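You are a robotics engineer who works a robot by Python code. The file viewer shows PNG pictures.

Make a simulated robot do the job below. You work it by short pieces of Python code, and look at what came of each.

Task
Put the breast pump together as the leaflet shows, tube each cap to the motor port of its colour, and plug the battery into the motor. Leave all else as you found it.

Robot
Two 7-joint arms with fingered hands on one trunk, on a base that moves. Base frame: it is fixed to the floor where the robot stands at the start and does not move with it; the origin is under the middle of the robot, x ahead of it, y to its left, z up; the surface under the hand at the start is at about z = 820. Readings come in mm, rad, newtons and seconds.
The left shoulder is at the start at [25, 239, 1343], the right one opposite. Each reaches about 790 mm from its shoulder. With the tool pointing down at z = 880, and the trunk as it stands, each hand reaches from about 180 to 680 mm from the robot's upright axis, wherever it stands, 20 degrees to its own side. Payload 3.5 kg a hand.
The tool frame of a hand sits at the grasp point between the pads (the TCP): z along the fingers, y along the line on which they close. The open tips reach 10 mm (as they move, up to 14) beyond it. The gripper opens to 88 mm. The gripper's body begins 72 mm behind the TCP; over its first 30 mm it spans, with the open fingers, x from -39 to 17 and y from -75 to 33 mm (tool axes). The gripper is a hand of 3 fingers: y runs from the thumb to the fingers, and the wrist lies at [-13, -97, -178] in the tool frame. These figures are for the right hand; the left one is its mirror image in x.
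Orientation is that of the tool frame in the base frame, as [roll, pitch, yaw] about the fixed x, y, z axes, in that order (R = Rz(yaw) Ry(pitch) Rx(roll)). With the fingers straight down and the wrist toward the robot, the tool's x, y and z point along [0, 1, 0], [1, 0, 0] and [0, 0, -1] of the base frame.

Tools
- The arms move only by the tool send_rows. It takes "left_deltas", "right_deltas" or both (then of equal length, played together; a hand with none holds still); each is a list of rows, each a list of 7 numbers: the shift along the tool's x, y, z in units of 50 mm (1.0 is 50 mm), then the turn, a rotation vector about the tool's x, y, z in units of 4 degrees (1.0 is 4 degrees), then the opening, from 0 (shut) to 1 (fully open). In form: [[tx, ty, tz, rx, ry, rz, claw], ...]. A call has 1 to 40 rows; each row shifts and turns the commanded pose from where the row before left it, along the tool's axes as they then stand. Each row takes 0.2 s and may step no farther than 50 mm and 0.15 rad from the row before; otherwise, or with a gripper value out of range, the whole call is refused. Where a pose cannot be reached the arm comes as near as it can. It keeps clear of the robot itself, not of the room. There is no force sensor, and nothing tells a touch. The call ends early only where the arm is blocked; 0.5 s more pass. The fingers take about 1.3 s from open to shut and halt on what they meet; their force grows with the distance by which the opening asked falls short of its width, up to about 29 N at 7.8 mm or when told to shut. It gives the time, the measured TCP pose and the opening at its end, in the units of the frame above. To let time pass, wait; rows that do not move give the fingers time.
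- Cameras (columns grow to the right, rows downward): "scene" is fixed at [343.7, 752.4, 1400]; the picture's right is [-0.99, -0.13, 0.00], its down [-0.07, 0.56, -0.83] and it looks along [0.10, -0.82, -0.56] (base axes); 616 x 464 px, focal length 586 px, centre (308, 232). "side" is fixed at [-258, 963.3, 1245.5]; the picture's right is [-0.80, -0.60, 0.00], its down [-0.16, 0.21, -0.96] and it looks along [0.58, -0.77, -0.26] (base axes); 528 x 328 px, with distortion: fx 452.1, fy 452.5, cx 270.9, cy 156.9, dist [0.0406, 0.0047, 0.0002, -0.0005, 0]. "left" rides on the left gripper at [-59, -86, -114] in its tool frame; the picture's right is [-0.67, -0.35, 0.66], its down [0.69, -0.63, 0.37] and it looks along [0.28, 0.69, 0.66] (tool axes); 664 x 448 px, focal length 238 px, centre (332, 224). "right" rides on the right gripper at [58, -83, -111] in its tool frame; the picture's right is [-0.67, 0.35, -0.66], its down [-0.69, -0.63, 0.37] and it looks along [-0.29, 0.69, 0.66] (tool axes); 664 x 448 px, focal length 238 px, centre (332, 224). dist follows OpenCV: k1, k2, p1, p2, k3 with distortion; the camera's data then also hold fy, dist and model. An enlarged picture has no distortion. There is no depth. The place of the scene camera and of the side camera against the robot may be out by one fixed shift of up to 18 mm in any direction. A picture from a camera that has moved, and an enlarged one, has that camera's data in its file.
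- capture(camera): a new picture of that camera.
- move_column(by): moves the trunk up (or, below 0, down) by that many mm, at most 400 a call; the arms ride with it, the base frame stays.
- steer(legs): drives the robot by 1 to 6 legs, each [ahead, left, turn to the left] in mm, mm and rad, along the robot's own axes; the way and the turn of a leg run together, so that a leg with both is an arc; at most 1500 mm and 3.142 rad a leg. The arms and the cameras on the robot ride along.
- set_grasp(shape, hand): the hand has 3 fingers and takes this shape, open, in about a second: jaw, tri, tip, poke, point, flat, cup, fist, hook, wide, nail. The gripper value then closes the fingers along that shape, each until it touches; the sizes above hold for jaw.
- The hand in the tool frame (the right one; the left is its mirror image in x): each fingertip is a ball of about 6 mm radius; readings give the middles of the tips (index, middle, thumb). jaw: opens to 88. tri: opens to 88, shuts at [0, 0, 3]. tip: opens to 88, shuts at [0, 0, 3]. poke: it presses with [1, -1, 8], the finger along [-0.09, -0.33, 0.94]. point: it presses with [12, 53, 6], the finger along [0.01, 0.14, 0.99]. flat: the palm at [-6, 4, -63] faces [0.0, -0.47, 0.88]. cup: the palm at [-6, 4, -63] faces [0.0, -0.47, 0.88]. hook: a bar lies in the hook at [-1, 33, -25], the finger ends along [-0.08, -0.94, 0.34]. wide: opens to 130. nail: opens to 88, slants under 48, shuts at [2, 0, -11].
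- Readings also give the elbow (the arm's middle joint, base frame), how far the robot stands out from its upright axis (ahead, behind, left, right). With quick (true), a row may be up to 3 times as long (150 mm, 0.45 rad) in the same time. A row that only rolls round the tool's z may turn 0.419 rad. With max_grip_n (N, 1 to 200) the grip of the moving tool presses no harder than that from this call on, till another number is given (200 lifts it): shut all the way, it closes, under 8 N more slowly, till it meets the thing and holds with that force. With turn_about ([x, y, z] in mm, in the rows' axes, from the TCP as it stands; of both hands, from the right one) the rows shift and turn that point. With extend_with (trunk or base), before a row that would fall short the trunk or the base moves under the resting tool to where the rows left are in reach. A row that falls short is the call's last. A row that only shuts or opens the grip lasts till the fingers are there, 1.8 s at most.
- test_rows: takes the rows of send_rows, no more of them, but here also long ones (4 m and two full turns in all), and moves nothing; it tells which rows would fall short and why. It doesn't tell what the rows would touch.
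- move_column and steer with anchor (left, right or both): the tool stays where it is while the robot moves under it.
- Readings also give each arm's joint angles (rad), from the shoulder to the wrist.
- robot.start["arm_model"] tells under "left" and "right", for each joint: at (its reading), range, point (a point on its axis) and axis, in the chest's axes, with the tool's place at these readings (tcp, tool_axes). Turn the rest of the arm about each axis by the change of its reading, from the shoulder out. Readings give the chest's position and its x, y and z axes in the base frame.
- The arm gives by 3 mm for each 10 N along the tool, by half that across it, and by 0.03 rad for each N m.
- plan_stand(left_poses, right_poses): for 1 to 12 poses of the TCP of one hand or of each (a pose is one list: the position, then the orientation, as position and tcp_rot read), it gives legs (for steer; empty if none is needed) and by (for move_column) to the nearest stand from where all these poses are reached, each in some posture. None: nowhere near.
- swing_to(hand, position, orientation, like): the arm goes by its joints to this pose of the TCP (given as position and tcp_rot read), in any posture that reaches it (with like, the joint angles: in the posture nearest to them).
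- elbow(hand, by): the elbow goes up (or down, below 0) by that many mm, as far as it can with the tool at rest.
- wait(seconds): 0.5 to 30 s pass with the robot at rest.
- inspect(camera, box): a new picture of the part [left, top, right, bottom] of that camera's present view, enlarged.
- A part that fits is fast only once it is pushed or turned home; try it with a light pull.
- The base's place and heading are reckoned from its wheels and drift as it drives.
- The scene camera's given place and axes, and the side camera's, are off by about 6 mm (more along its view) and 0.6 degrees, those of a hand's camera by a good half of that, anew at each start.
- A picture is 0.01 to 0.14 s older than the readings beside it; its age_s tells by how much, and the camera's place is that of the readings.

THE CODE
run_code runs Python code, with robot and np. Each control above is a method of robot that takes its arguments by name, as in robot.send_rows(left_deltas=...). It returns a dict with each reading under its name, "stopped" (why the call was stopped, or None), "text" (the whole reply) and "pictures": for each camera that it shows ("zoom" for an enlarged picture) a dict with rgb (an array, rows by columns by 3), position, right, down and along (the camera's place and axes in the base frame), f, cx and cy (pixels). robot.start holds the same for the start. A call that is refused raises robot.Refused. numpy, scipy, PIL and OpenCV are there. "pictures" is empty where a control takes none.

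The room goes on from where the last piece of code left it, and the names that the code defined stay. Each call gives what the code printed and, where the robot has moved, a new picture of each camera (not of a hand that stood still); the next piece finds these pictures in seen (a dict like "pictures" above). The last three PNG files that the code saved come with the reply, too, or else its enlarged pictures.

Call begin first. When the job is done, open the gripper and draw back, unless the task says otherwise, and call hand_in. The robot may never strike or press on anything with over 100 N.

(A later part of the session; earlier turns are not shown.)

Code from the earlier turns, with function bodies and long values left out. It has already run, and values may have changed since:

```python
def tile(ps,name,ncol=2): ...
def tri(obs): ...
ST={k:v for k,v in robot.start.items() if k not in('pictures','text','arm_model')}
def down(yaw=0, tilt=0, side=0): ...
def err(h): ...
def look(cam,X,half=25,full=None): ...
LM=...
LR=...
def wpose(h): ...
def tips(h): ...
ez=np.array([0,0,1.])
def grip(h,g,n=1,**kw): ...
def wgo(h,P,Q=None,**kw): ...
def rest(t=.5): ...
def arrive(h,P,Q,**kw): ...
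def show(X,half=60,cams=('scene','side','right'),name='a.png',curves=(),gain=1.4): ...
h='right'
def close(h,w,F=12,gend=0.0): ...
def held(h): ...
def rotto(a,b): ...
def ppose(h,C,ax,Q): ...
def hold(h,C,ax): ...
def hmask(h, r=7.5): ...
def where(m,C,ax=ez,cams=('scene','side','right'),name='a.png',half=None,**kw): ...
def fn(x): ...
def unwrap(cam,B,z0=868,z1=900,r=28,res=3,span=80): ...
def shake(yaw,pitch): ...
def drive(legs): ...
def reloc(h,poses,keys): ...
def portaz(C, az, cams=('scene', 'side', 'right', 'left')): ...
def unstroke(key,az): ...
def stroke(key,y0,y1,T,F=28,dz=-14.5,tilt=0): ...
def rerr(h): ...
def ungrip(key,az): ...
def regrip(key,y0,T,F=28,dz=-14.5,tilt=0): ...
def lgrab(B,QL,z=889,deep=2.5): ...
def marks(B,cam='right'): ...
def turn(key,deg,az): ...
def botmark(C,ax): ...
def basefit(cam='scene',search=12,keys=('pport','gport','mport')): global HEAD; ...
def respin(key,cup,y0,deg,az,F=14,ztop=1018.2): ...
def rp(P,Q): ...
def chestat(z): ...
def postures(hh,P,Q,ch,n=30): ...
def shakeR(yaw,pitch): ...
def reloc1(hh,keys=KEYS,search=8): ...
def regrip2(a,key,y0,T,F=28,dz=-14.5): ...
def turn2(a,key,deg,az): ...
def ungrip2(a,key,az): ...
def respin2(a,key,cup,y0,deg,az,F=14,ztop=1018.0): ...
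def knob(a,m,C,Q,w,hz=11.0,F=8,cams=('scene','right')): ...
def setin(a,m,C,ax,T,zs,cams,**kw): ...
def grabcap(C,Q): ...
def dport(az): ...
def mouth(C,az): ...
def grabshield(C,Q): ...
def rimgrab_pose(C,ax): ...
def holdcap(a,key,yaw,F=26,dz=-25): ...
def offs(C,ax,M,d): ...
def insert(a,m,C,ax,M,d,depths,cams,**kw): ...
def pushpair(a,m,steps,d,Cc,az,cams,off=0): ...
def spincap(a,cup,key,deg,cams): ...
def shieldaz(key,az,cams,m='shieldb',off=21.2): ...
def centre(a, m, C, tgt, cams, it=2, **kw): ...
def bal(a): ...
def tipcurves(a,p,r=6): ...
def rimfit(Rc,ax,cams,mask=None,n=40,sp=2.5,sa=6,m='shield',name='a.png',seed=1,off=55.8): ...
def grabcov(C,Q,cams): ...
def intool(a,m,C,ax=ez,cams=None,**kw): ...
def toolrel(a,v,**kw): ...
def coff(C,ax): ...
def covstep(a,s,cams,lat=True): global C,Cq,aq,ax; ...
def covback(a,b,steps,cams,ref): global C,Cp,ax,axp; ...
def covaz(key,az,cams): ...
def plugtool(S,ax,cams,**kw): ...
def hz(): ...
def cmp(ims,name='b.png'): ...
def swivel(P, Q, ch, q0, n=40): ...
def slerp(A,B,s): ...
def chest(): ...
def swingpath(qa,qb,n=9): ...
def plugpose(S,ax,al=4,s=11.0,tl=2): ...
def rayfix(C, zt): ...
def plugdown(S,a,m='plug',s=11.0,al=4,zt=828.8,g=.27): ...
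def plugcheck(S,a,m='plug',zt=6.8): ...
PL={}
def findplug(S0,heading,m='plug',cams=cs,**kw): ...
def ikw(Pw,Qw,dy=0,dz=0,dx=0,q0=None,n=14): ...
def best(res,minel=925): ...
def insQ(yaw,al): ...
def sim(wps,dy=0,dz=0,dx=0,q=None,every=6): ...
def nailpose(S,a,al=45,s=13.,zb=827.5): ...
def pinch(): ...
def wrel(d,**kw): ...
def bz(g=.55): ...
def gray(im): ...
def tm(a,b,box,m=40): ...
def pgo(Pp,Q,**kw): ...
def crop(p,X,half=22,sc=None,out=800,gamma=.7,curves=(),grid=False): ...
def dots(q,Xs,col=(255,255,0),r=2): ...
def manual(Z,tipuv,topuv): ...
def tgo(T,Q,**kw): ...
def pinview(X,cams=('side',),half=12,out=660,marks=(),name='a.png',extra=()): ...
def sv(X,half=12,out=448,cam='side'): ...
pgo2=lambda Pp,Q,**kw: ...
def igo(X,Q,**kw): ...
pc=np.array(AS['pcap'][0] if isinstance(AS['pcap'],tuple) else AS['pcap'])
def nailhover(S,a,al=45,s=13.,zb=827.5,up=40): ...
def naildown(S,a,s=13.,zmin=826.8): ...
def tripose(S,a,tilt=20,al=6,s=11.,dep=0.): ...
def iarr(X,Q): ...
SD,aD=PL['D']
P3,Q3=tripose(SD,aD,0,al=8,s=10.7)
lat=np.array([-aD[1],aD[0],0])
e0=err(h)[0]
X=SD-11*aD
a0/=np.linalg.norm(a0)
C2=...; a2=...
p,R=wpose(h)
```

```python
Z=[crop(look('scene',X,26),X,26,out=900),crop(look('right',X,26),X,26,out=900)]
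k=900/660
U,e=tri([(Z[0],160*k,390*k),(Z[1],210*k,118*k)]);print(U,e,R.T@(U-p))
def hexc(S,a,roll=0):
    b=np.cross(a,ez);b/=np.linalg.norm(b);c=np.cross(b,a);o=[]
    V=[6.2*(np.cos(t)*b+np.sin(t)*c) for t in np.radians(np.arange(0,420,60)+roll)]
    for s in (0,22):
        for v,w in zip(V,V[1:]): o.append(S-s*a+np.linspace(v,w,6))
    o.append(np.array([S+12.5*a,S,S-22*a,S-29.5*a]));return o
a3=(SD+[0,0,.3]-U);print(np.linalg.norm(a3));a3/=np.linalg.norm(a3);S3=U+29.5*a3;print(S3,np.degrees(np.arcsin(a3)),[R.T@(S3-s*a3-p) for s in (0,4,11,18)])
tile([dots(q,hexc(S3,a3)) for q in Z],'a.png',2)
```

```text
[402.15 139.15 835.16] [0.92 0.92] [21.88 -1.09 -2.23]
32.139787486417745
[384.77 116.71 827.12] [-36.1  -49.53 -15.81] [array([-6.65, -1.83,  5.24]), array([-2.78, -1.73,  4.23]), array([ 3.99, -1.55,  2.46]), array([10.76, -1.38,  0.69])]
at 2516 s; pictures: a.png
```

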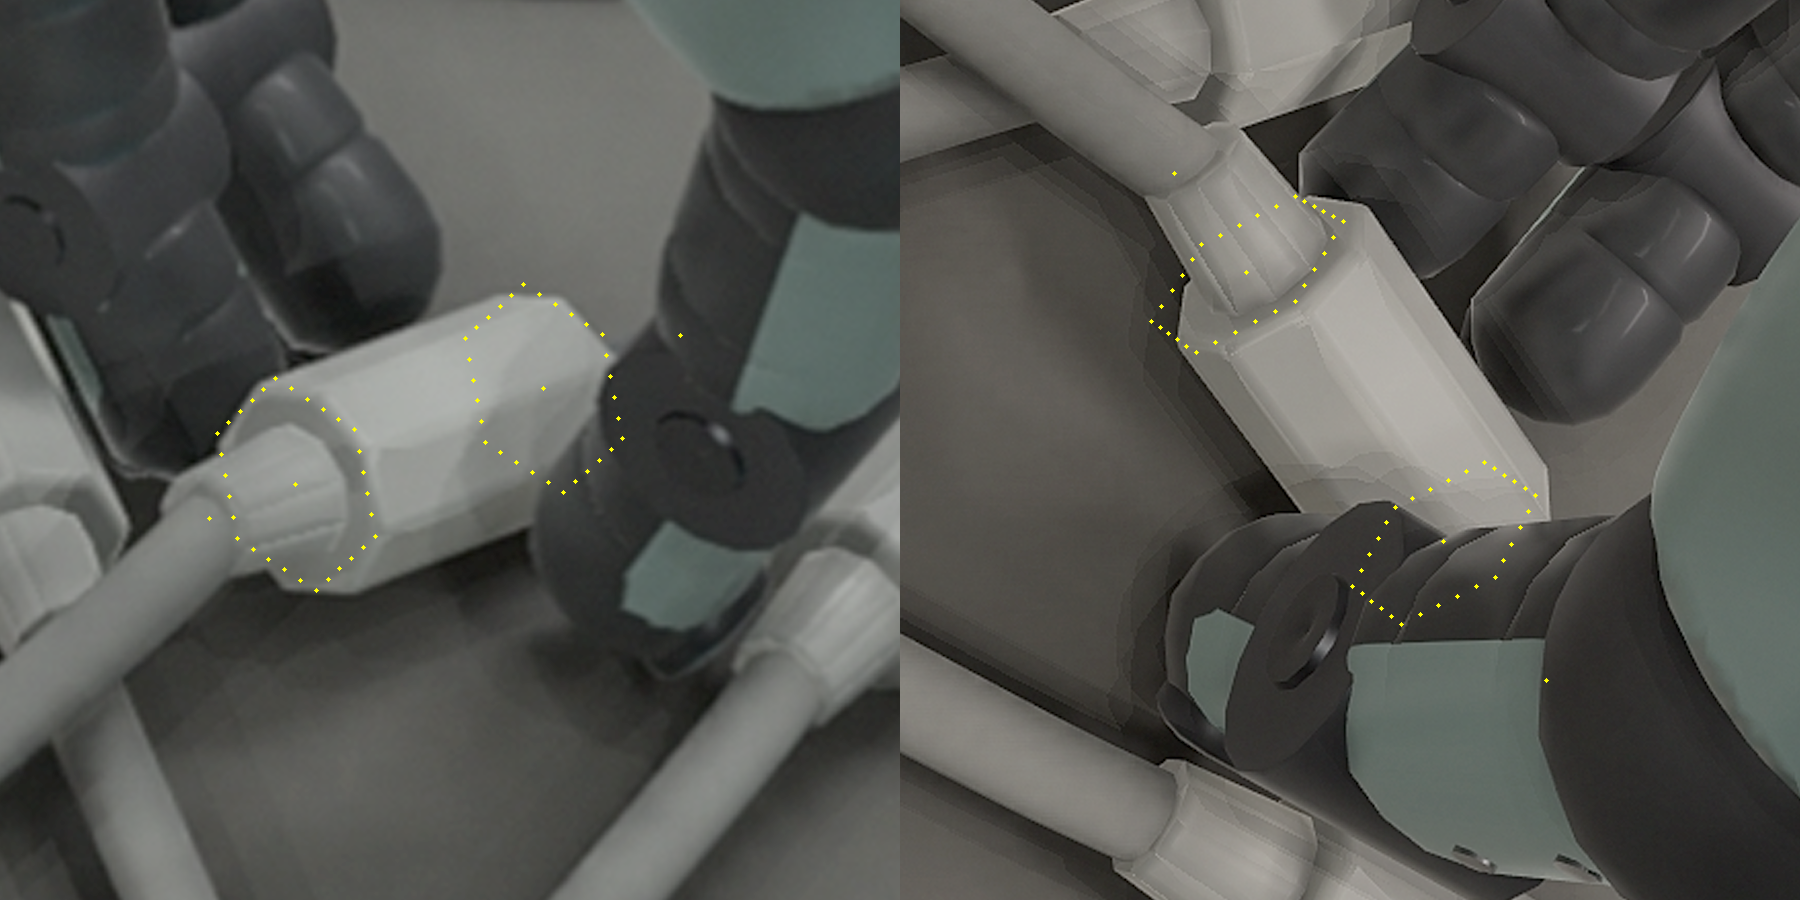

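```python
wrel(R@np.array([2.6,-.6,0])+[0,0,.5],step=1.3);print(wpose(h)[0],err(h)[0]-e0);i0=bz()
close(h,12,F=5);rest();i1=bz()
if ST['right_width']>6:
    wrel([0,0,18],step=3)
i2=bz();print(ST['right_width'],ST['right_fingertips'])
tile([i0,i1,i2],'b.png',3)
p,R=wpose(h);X=p+R@np.array([0,0,4.]);Z=[crop(look('scene',X,26),X,26,out=900),crop(look('right',X,26),X,26,out=900)];tile(Z,'a.png',2)
```

```text
[389.81 124.41 832.3 ] [-0.42 -1.15  0.73]
right closed 10.6 [[7.4, 9.3, 3.9], [-7.1, 11.2, 3.0], [0.5, -12.6, 2.0]]
10.4 [[7.4, 9.3, 3.9], [-6.8, 9.6, 2.1], [0.5, -12.6, 2.0]]
at 2521 s; pictures: scene, right, side, b.png, a.png
```

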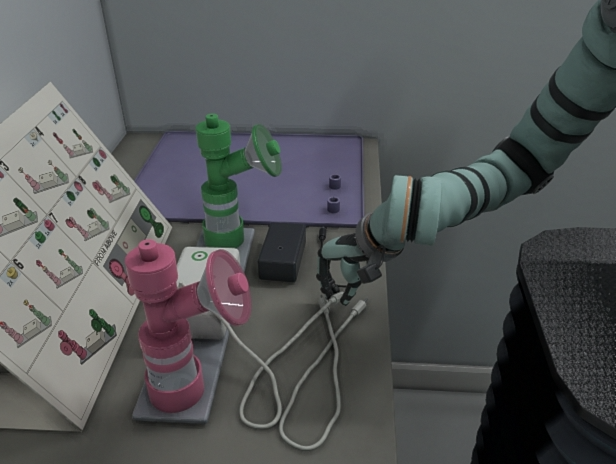

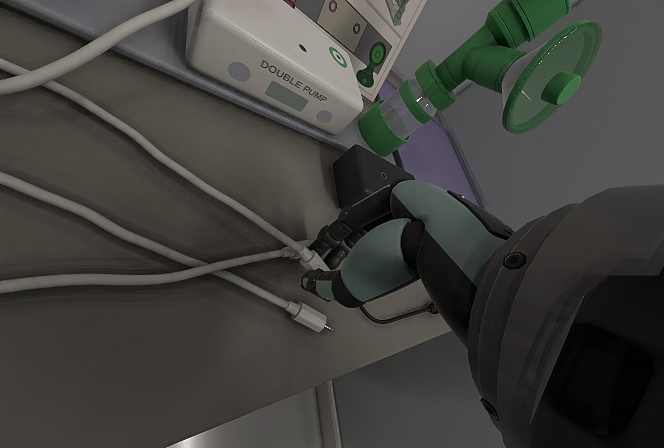

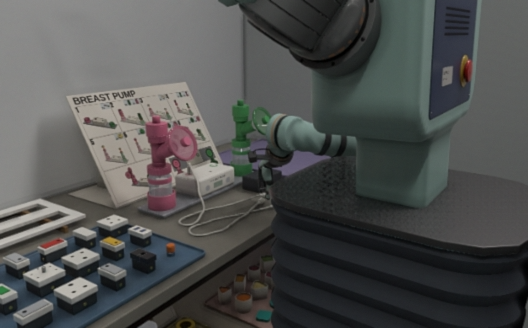

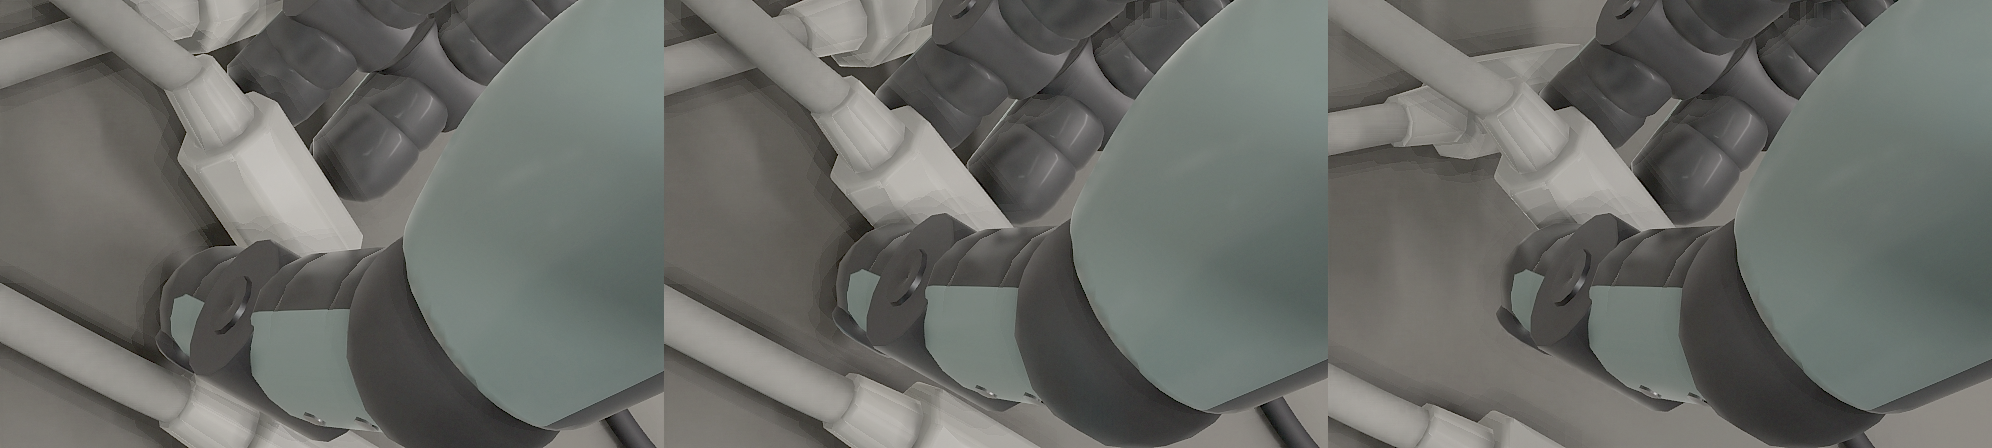

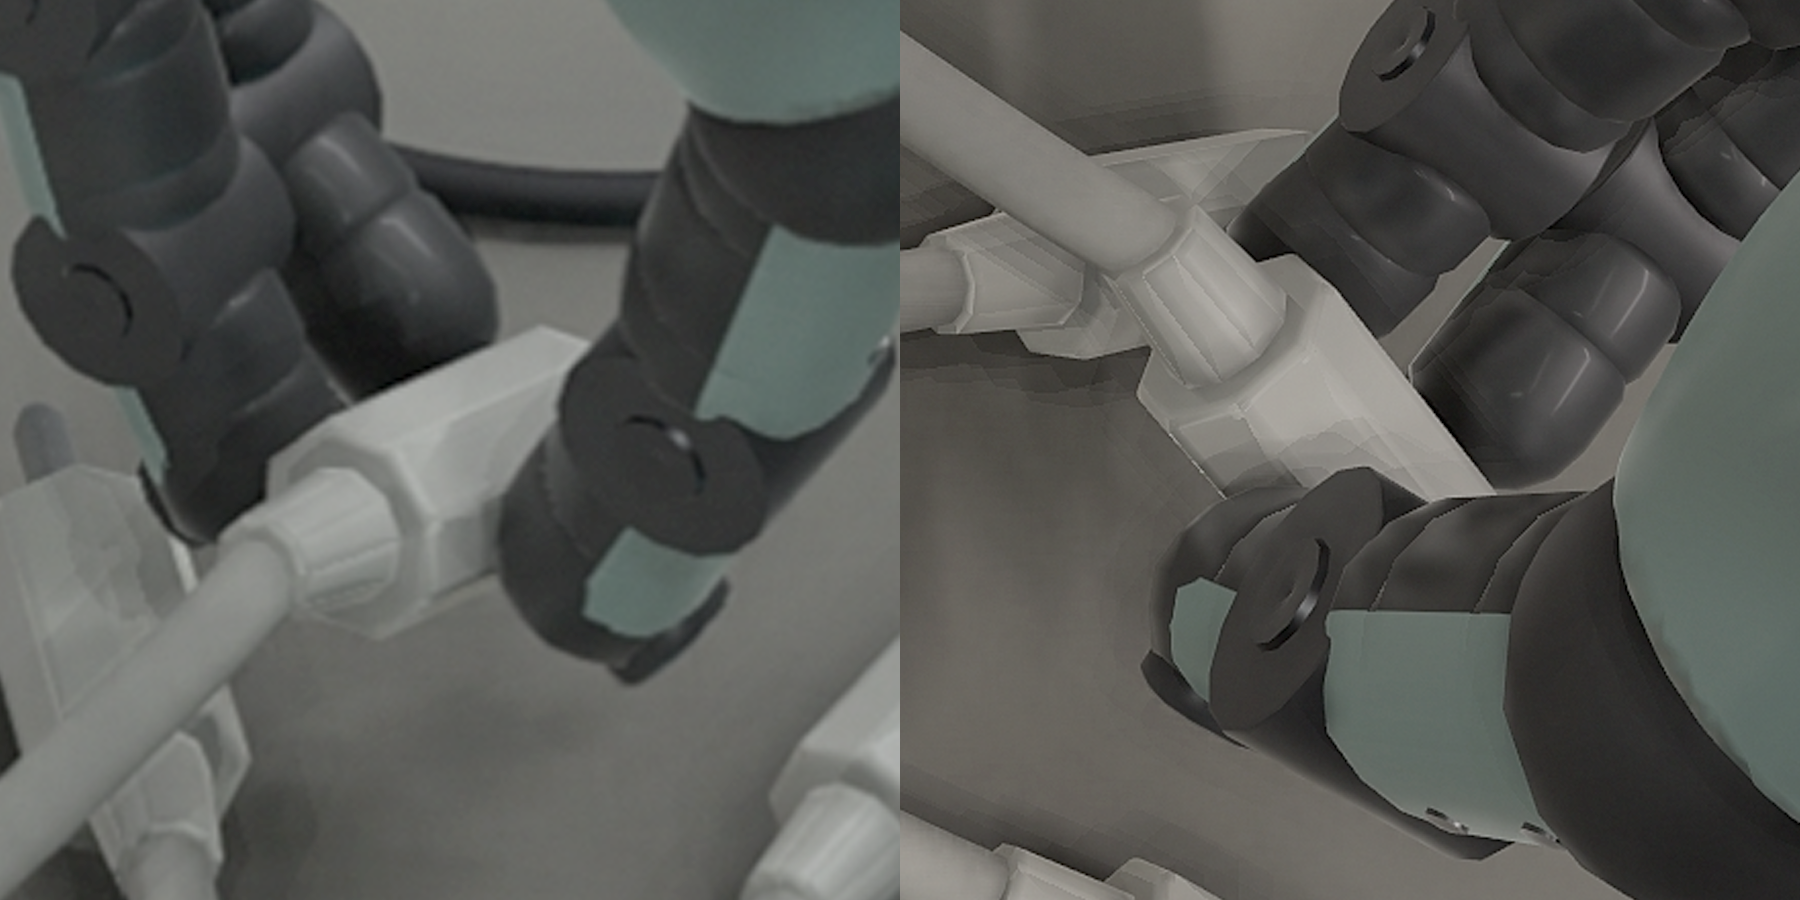

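```python
grip(h,0,1,max_grip_n=7);refD=bz();ims=[refD]
for Pp,Q in (([420,125,880],down(-28,0,0)),([455,125,915],insQ(62,50)),([470,135,945],insQ(68,16))):
    wgo(h,Pp,Q,step=10,astep=3,quiet=True);rest();ims.append(bz());print(ST['clock'],ST['right_width'],ST['right_fingertips'],ST['right_joint angles'])
    if ST['right_width']<6: break
tile(ims,'b.png',2)
p,R=wpose(h);X=p+R@np.array([0,0,4.]);Z=[crop(look(c,X,30),X,30,out=900) for c in ('scene','side')];tile(Z,'a.png',2)
```

```text
right width 8.2 [[7.4, 9.3, 3.9], [-6.5, 9.8, 2.4], [0.5, -12.6, 2.0]]
2523.9 6.7 [[6.9, 7.6, 3.3], [-8.7, 9.0, 3.0], [-0.3, -11.7, 2.5]] [0.307, 0.494, -0.689, 2.063, 0.693, -2.194, 2.086]
2527.5 8.1 [[7.4, 7.4, 3.4], [-7.5, 8.9, 2.8], [-0.7, -12.4, 1.6]] [0.143, 0.787, -0.583, 2.147, 0.393, -1.166, 2.089]
2530.7 7.3 [[7.2, 7.6, 4.5], [-7.8, 9.1, 3.1], [-0.1, -12.2, 2.6]] [-0.002, 0.733, -0.457, 1.943, 0.154, -0.236, 1.993]
at 2531 s; pictures: scene, right, side, b.png, a.png
```

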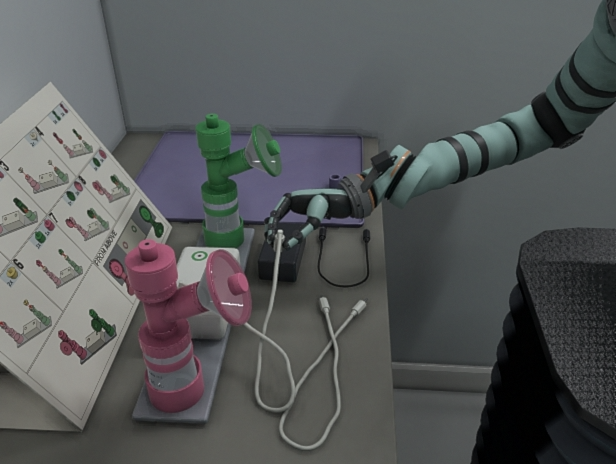

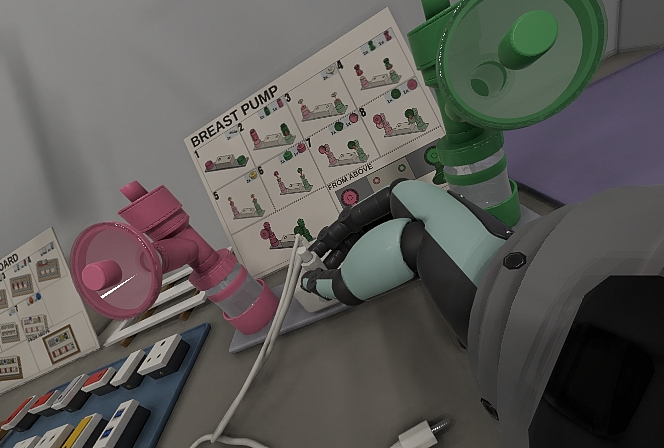

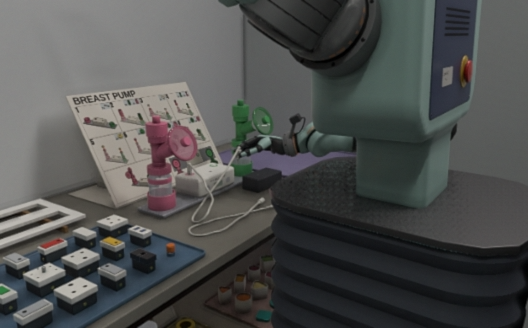

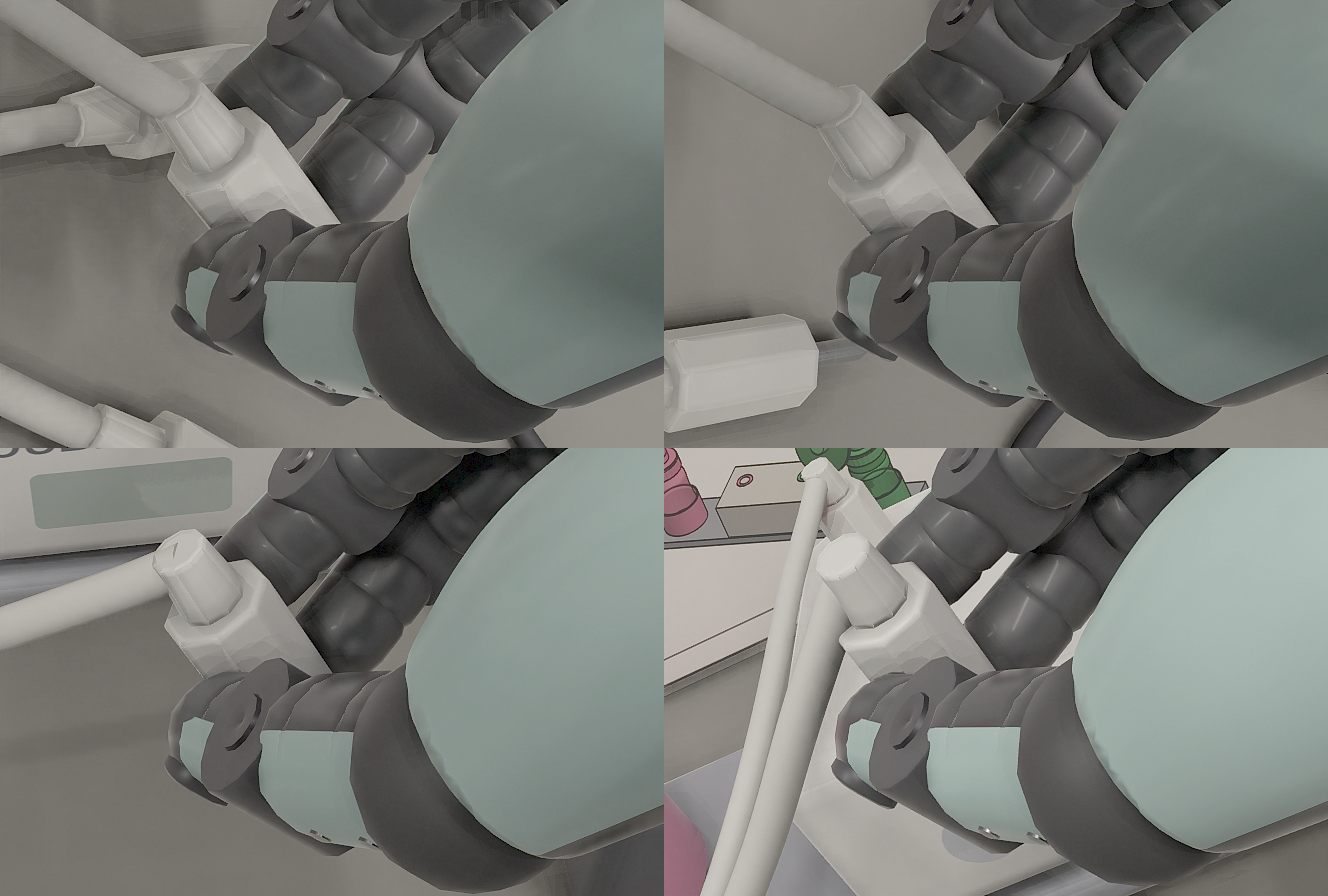

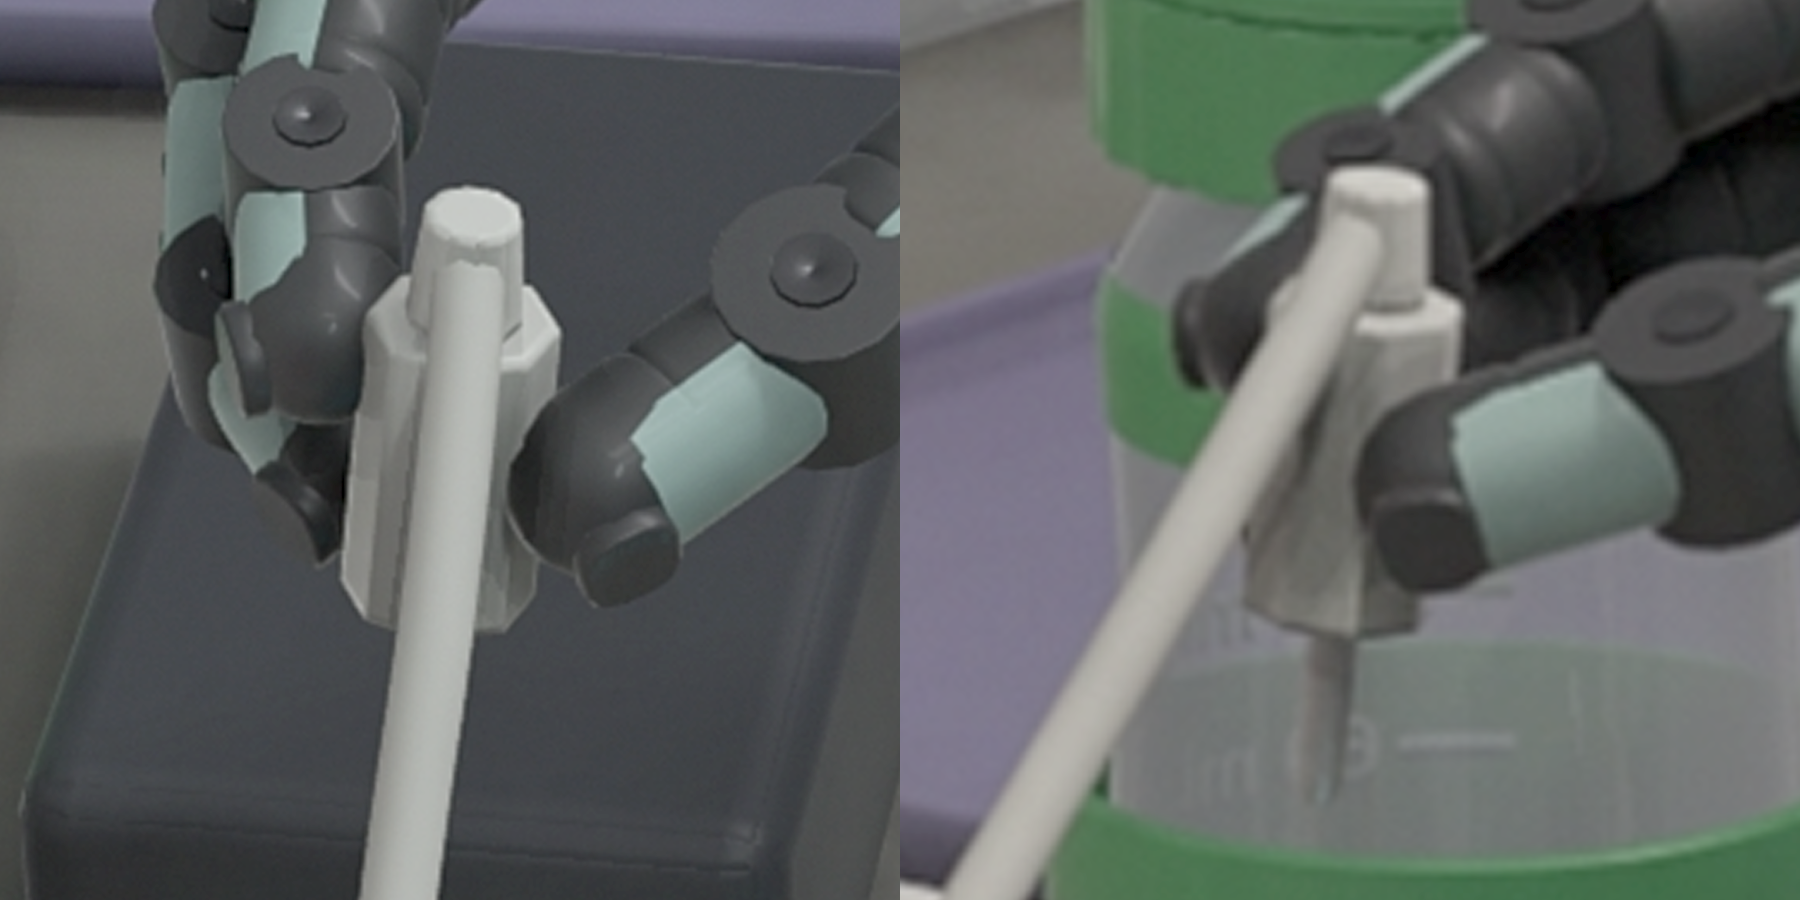

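```python
Sh,ax=manual(Z,[(438,572),(432,606)],[(472,217),(477,183)])
U=Sh-29.5*ax
C1,a1=where('plug',Sh,ax,cams=('scene','side'),mask=hmask(h),half=22,n=20,sp=.5,sa=1.5,ranges=(1.3,1,.6),name='b.png');print(R.T@(C1-p),R.T@a1)
tile([dots(q,hexc(C1,a1)) for q in Z],'a.png',2)
print(LM['pcap'],LR['pcap'])
```

```text
tip [471.86 138.29 932.91] [0.45 0.45] top [468.46 137.52 962.06] [0.03 0.03] len 29.365356162348025 tilt [6.65 1.51] | tool tip [-10.13   1.3    7.44] ax [-0.94  0.1   0.34]
plug score 65/134 C [471.94 138.13 932.67] ax [  6.78   1.71 -83.  ]
[-10.39   1.42   7.39] [-0.93  0.1   0.34]
[ 627.02 -129.36  865.45] (2.2, 1)
at 2531 s; pictures: b.png, a.png
```

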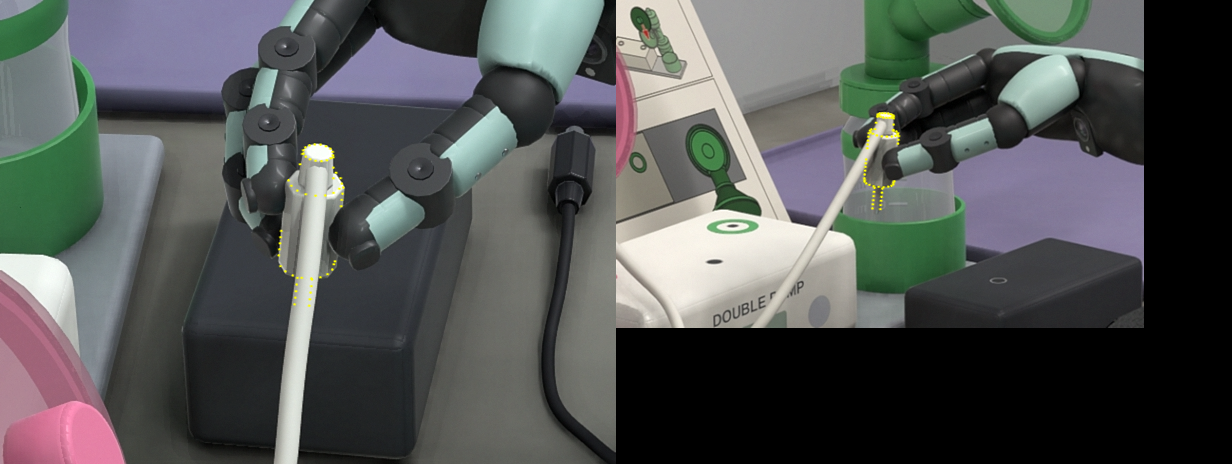

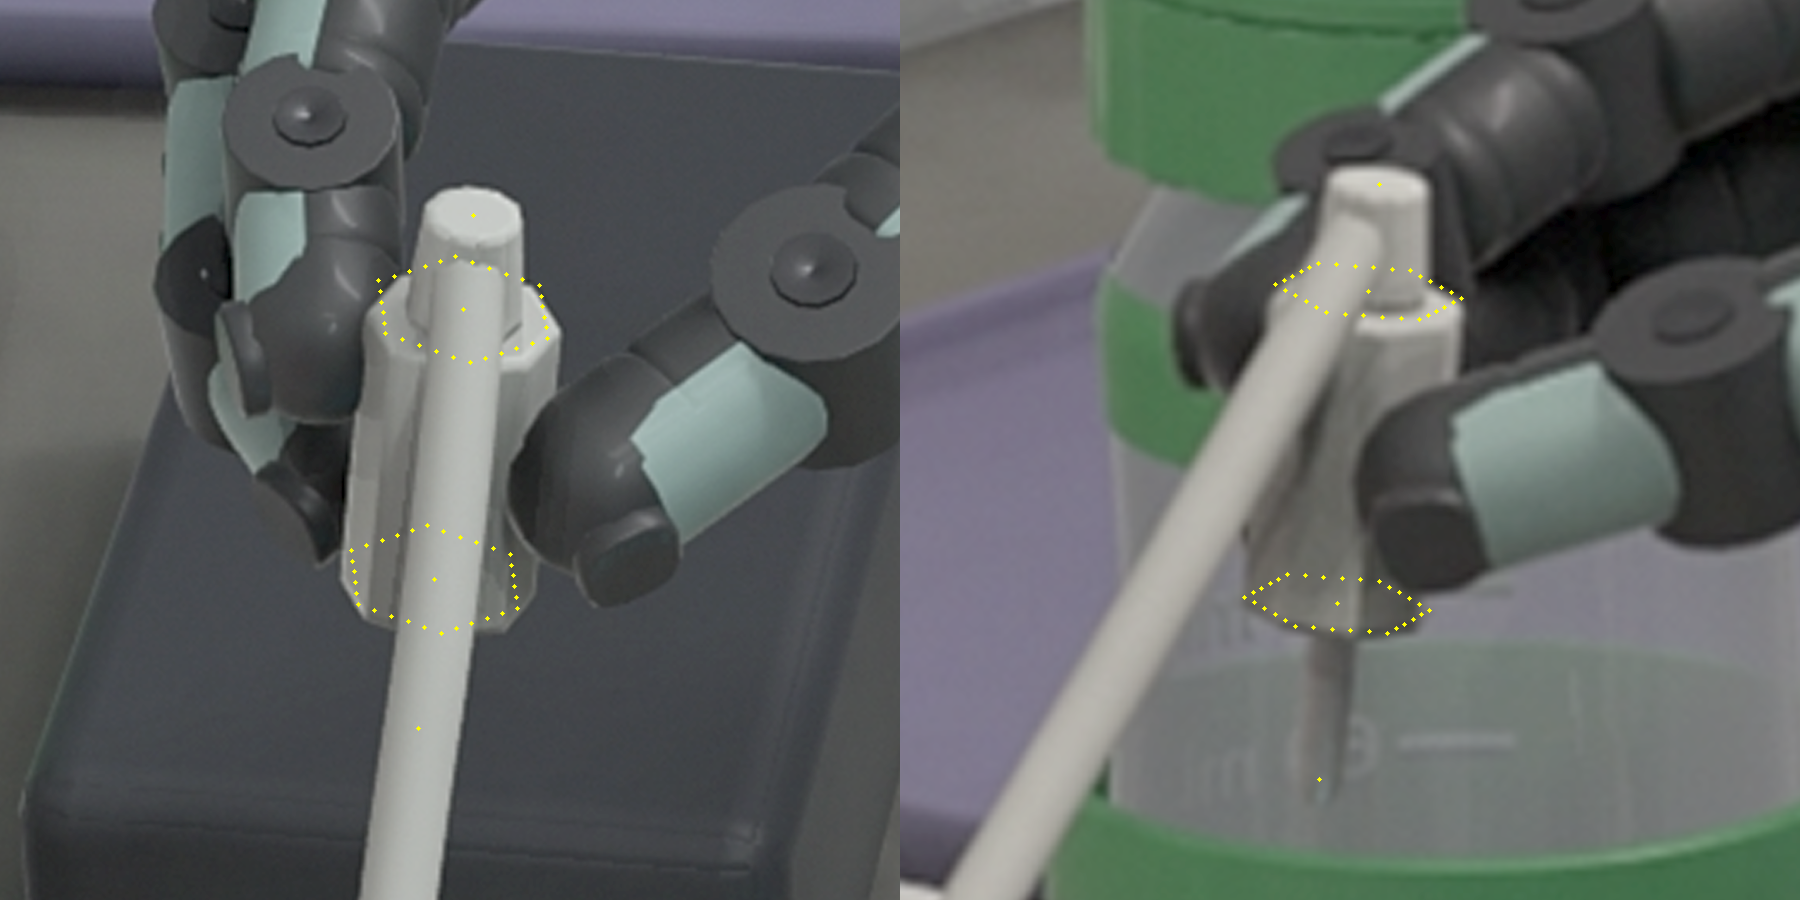

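```python
hold(h,C1+12.5*a1,a1);Qb=insQ(68,20)
tgo([478,140,990],Qb,step=10);rest();i0=bz()
tgo([490,150,1075],Qb,step=10);rest();i1=bz();print(ST['right_width'],ST['right_joint angles'])
ps=show([530,230,940],170,('scene','side'),'a.png');tile([i0,i1],'b.png',2)
```

```text
6.9 [0.319, 1.037, -0.424, 2.269, 0.668, -0.815, 2.318]
at 2536 s; pictures: scene, right, side, a.png, b.png
```

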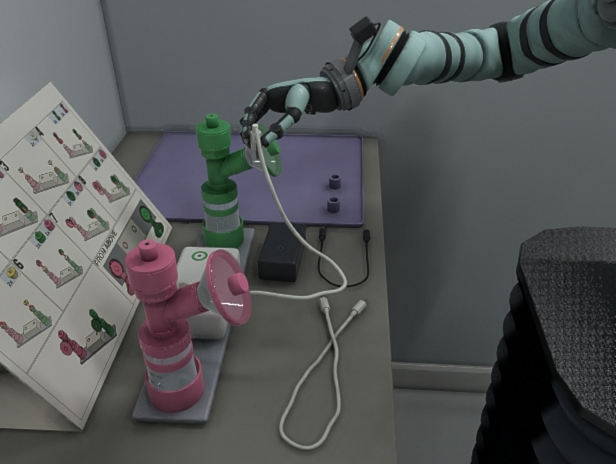

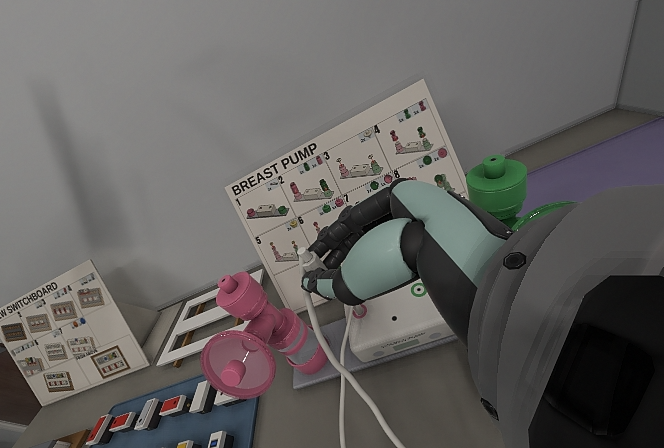

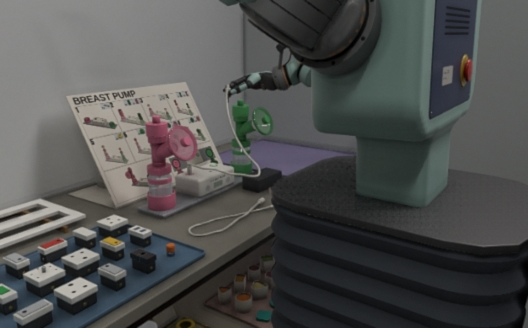

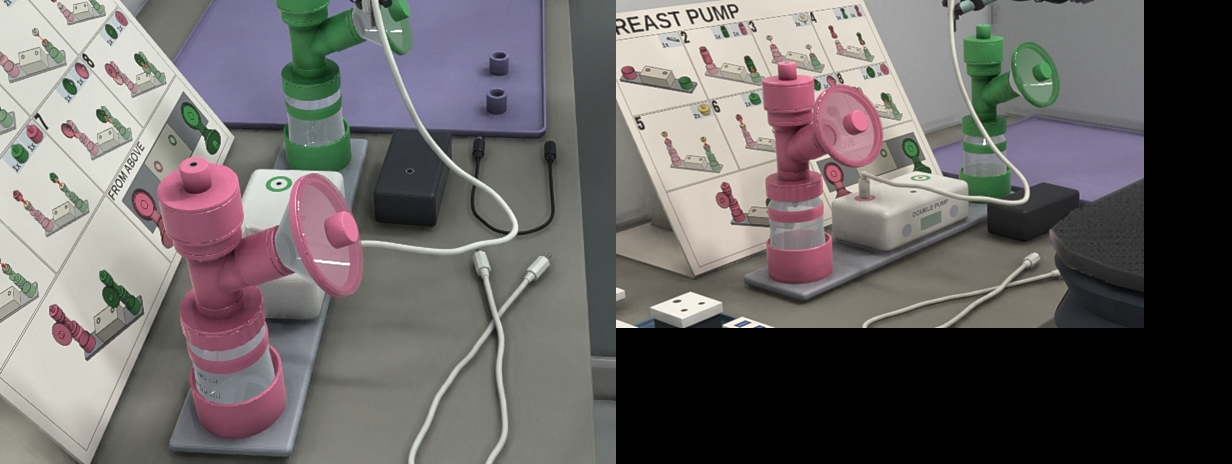

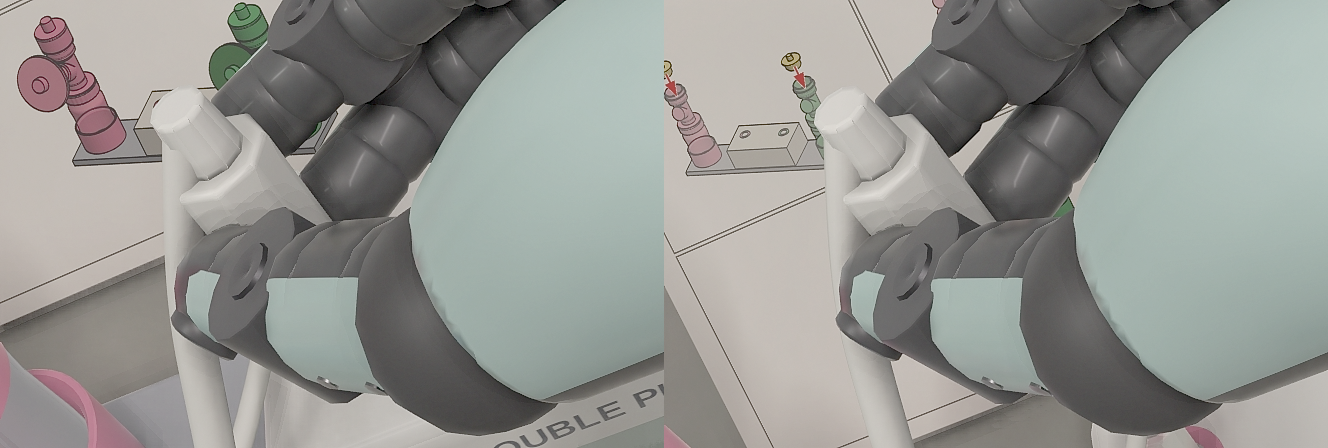

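```python
tgo([570,215,1078],Qb,step=10);rest()
tgo([572,270,1078],Qb,step=8);rest();print(ST['right_width'],ST['right_joint angles'],ST['right_elbow'])
ps=show([545,270,1000],120,('scene','side'),'a.png')
```

```text
6.9 [0.695, 0.635, -0.634, 1.939, 0.586, -1.014, 2.351] [260.7, -83.8, 1078.0]
at 2542 s; pictures: scene, right, side, a.png
```

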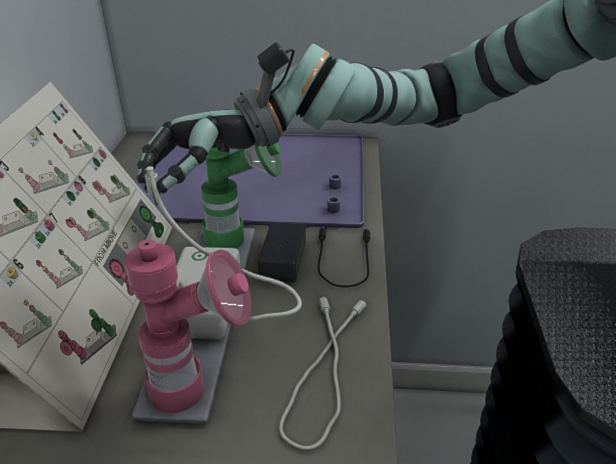

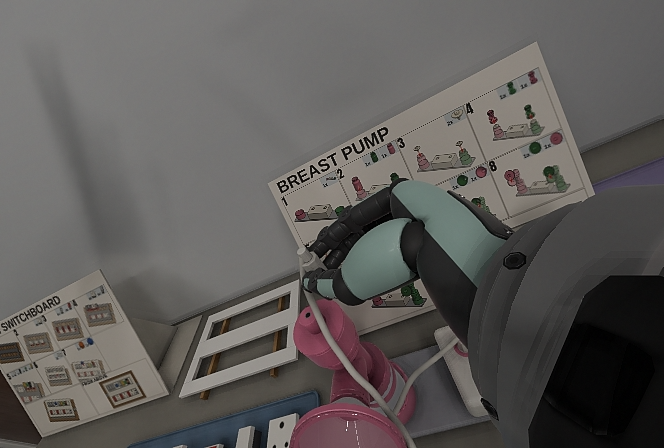

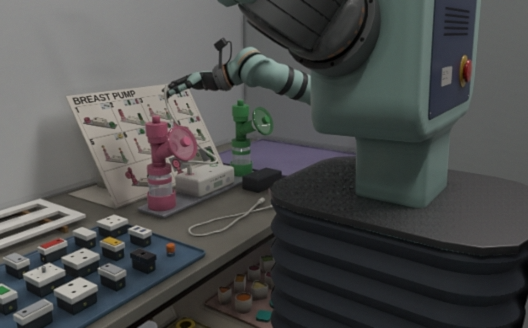

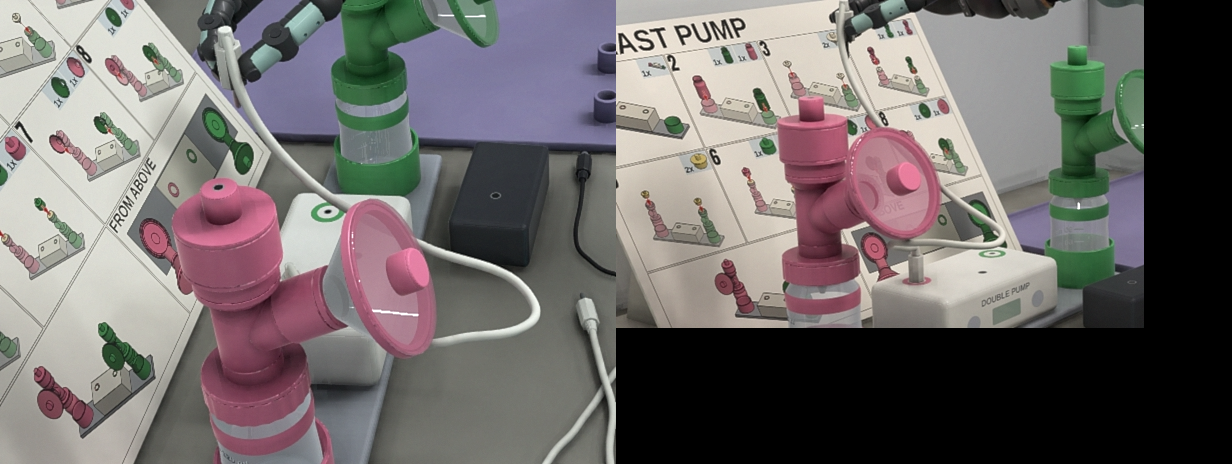

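```python
Zc0=[crop(look(c,pc,30),pc,30,out=600) for c in ('scene','side')]
tgo([572,292,1076],Qb,step=5);P,Q=ppose(h,pc+[0,0,16],-ez,Qb);arrive(h,P,Q,step=4);print(ST['right_width'])
T,ax=held(h)
Z=[crop(look(c,pc+[0,0,20],42),pc+[0,0,20],42,out=900) for c in ('scene','side')]
tile([dots(q,[T,T-42*ax,pc]) for q in Z],'a.png',2);tile([dots(q,[pc]) for q in Zc0]+[bz()],'b.png',3)
```

```text
right arrived [ 570.45  302.37 1092.2 ] off [-0.33 -0.44 -0.93] [ 0.3   0.01 -0.22] elb [269.8, -48.9, 1059.7]
6.9
at 2546 s; pictures: scene, right, side, a.png, b.png
```

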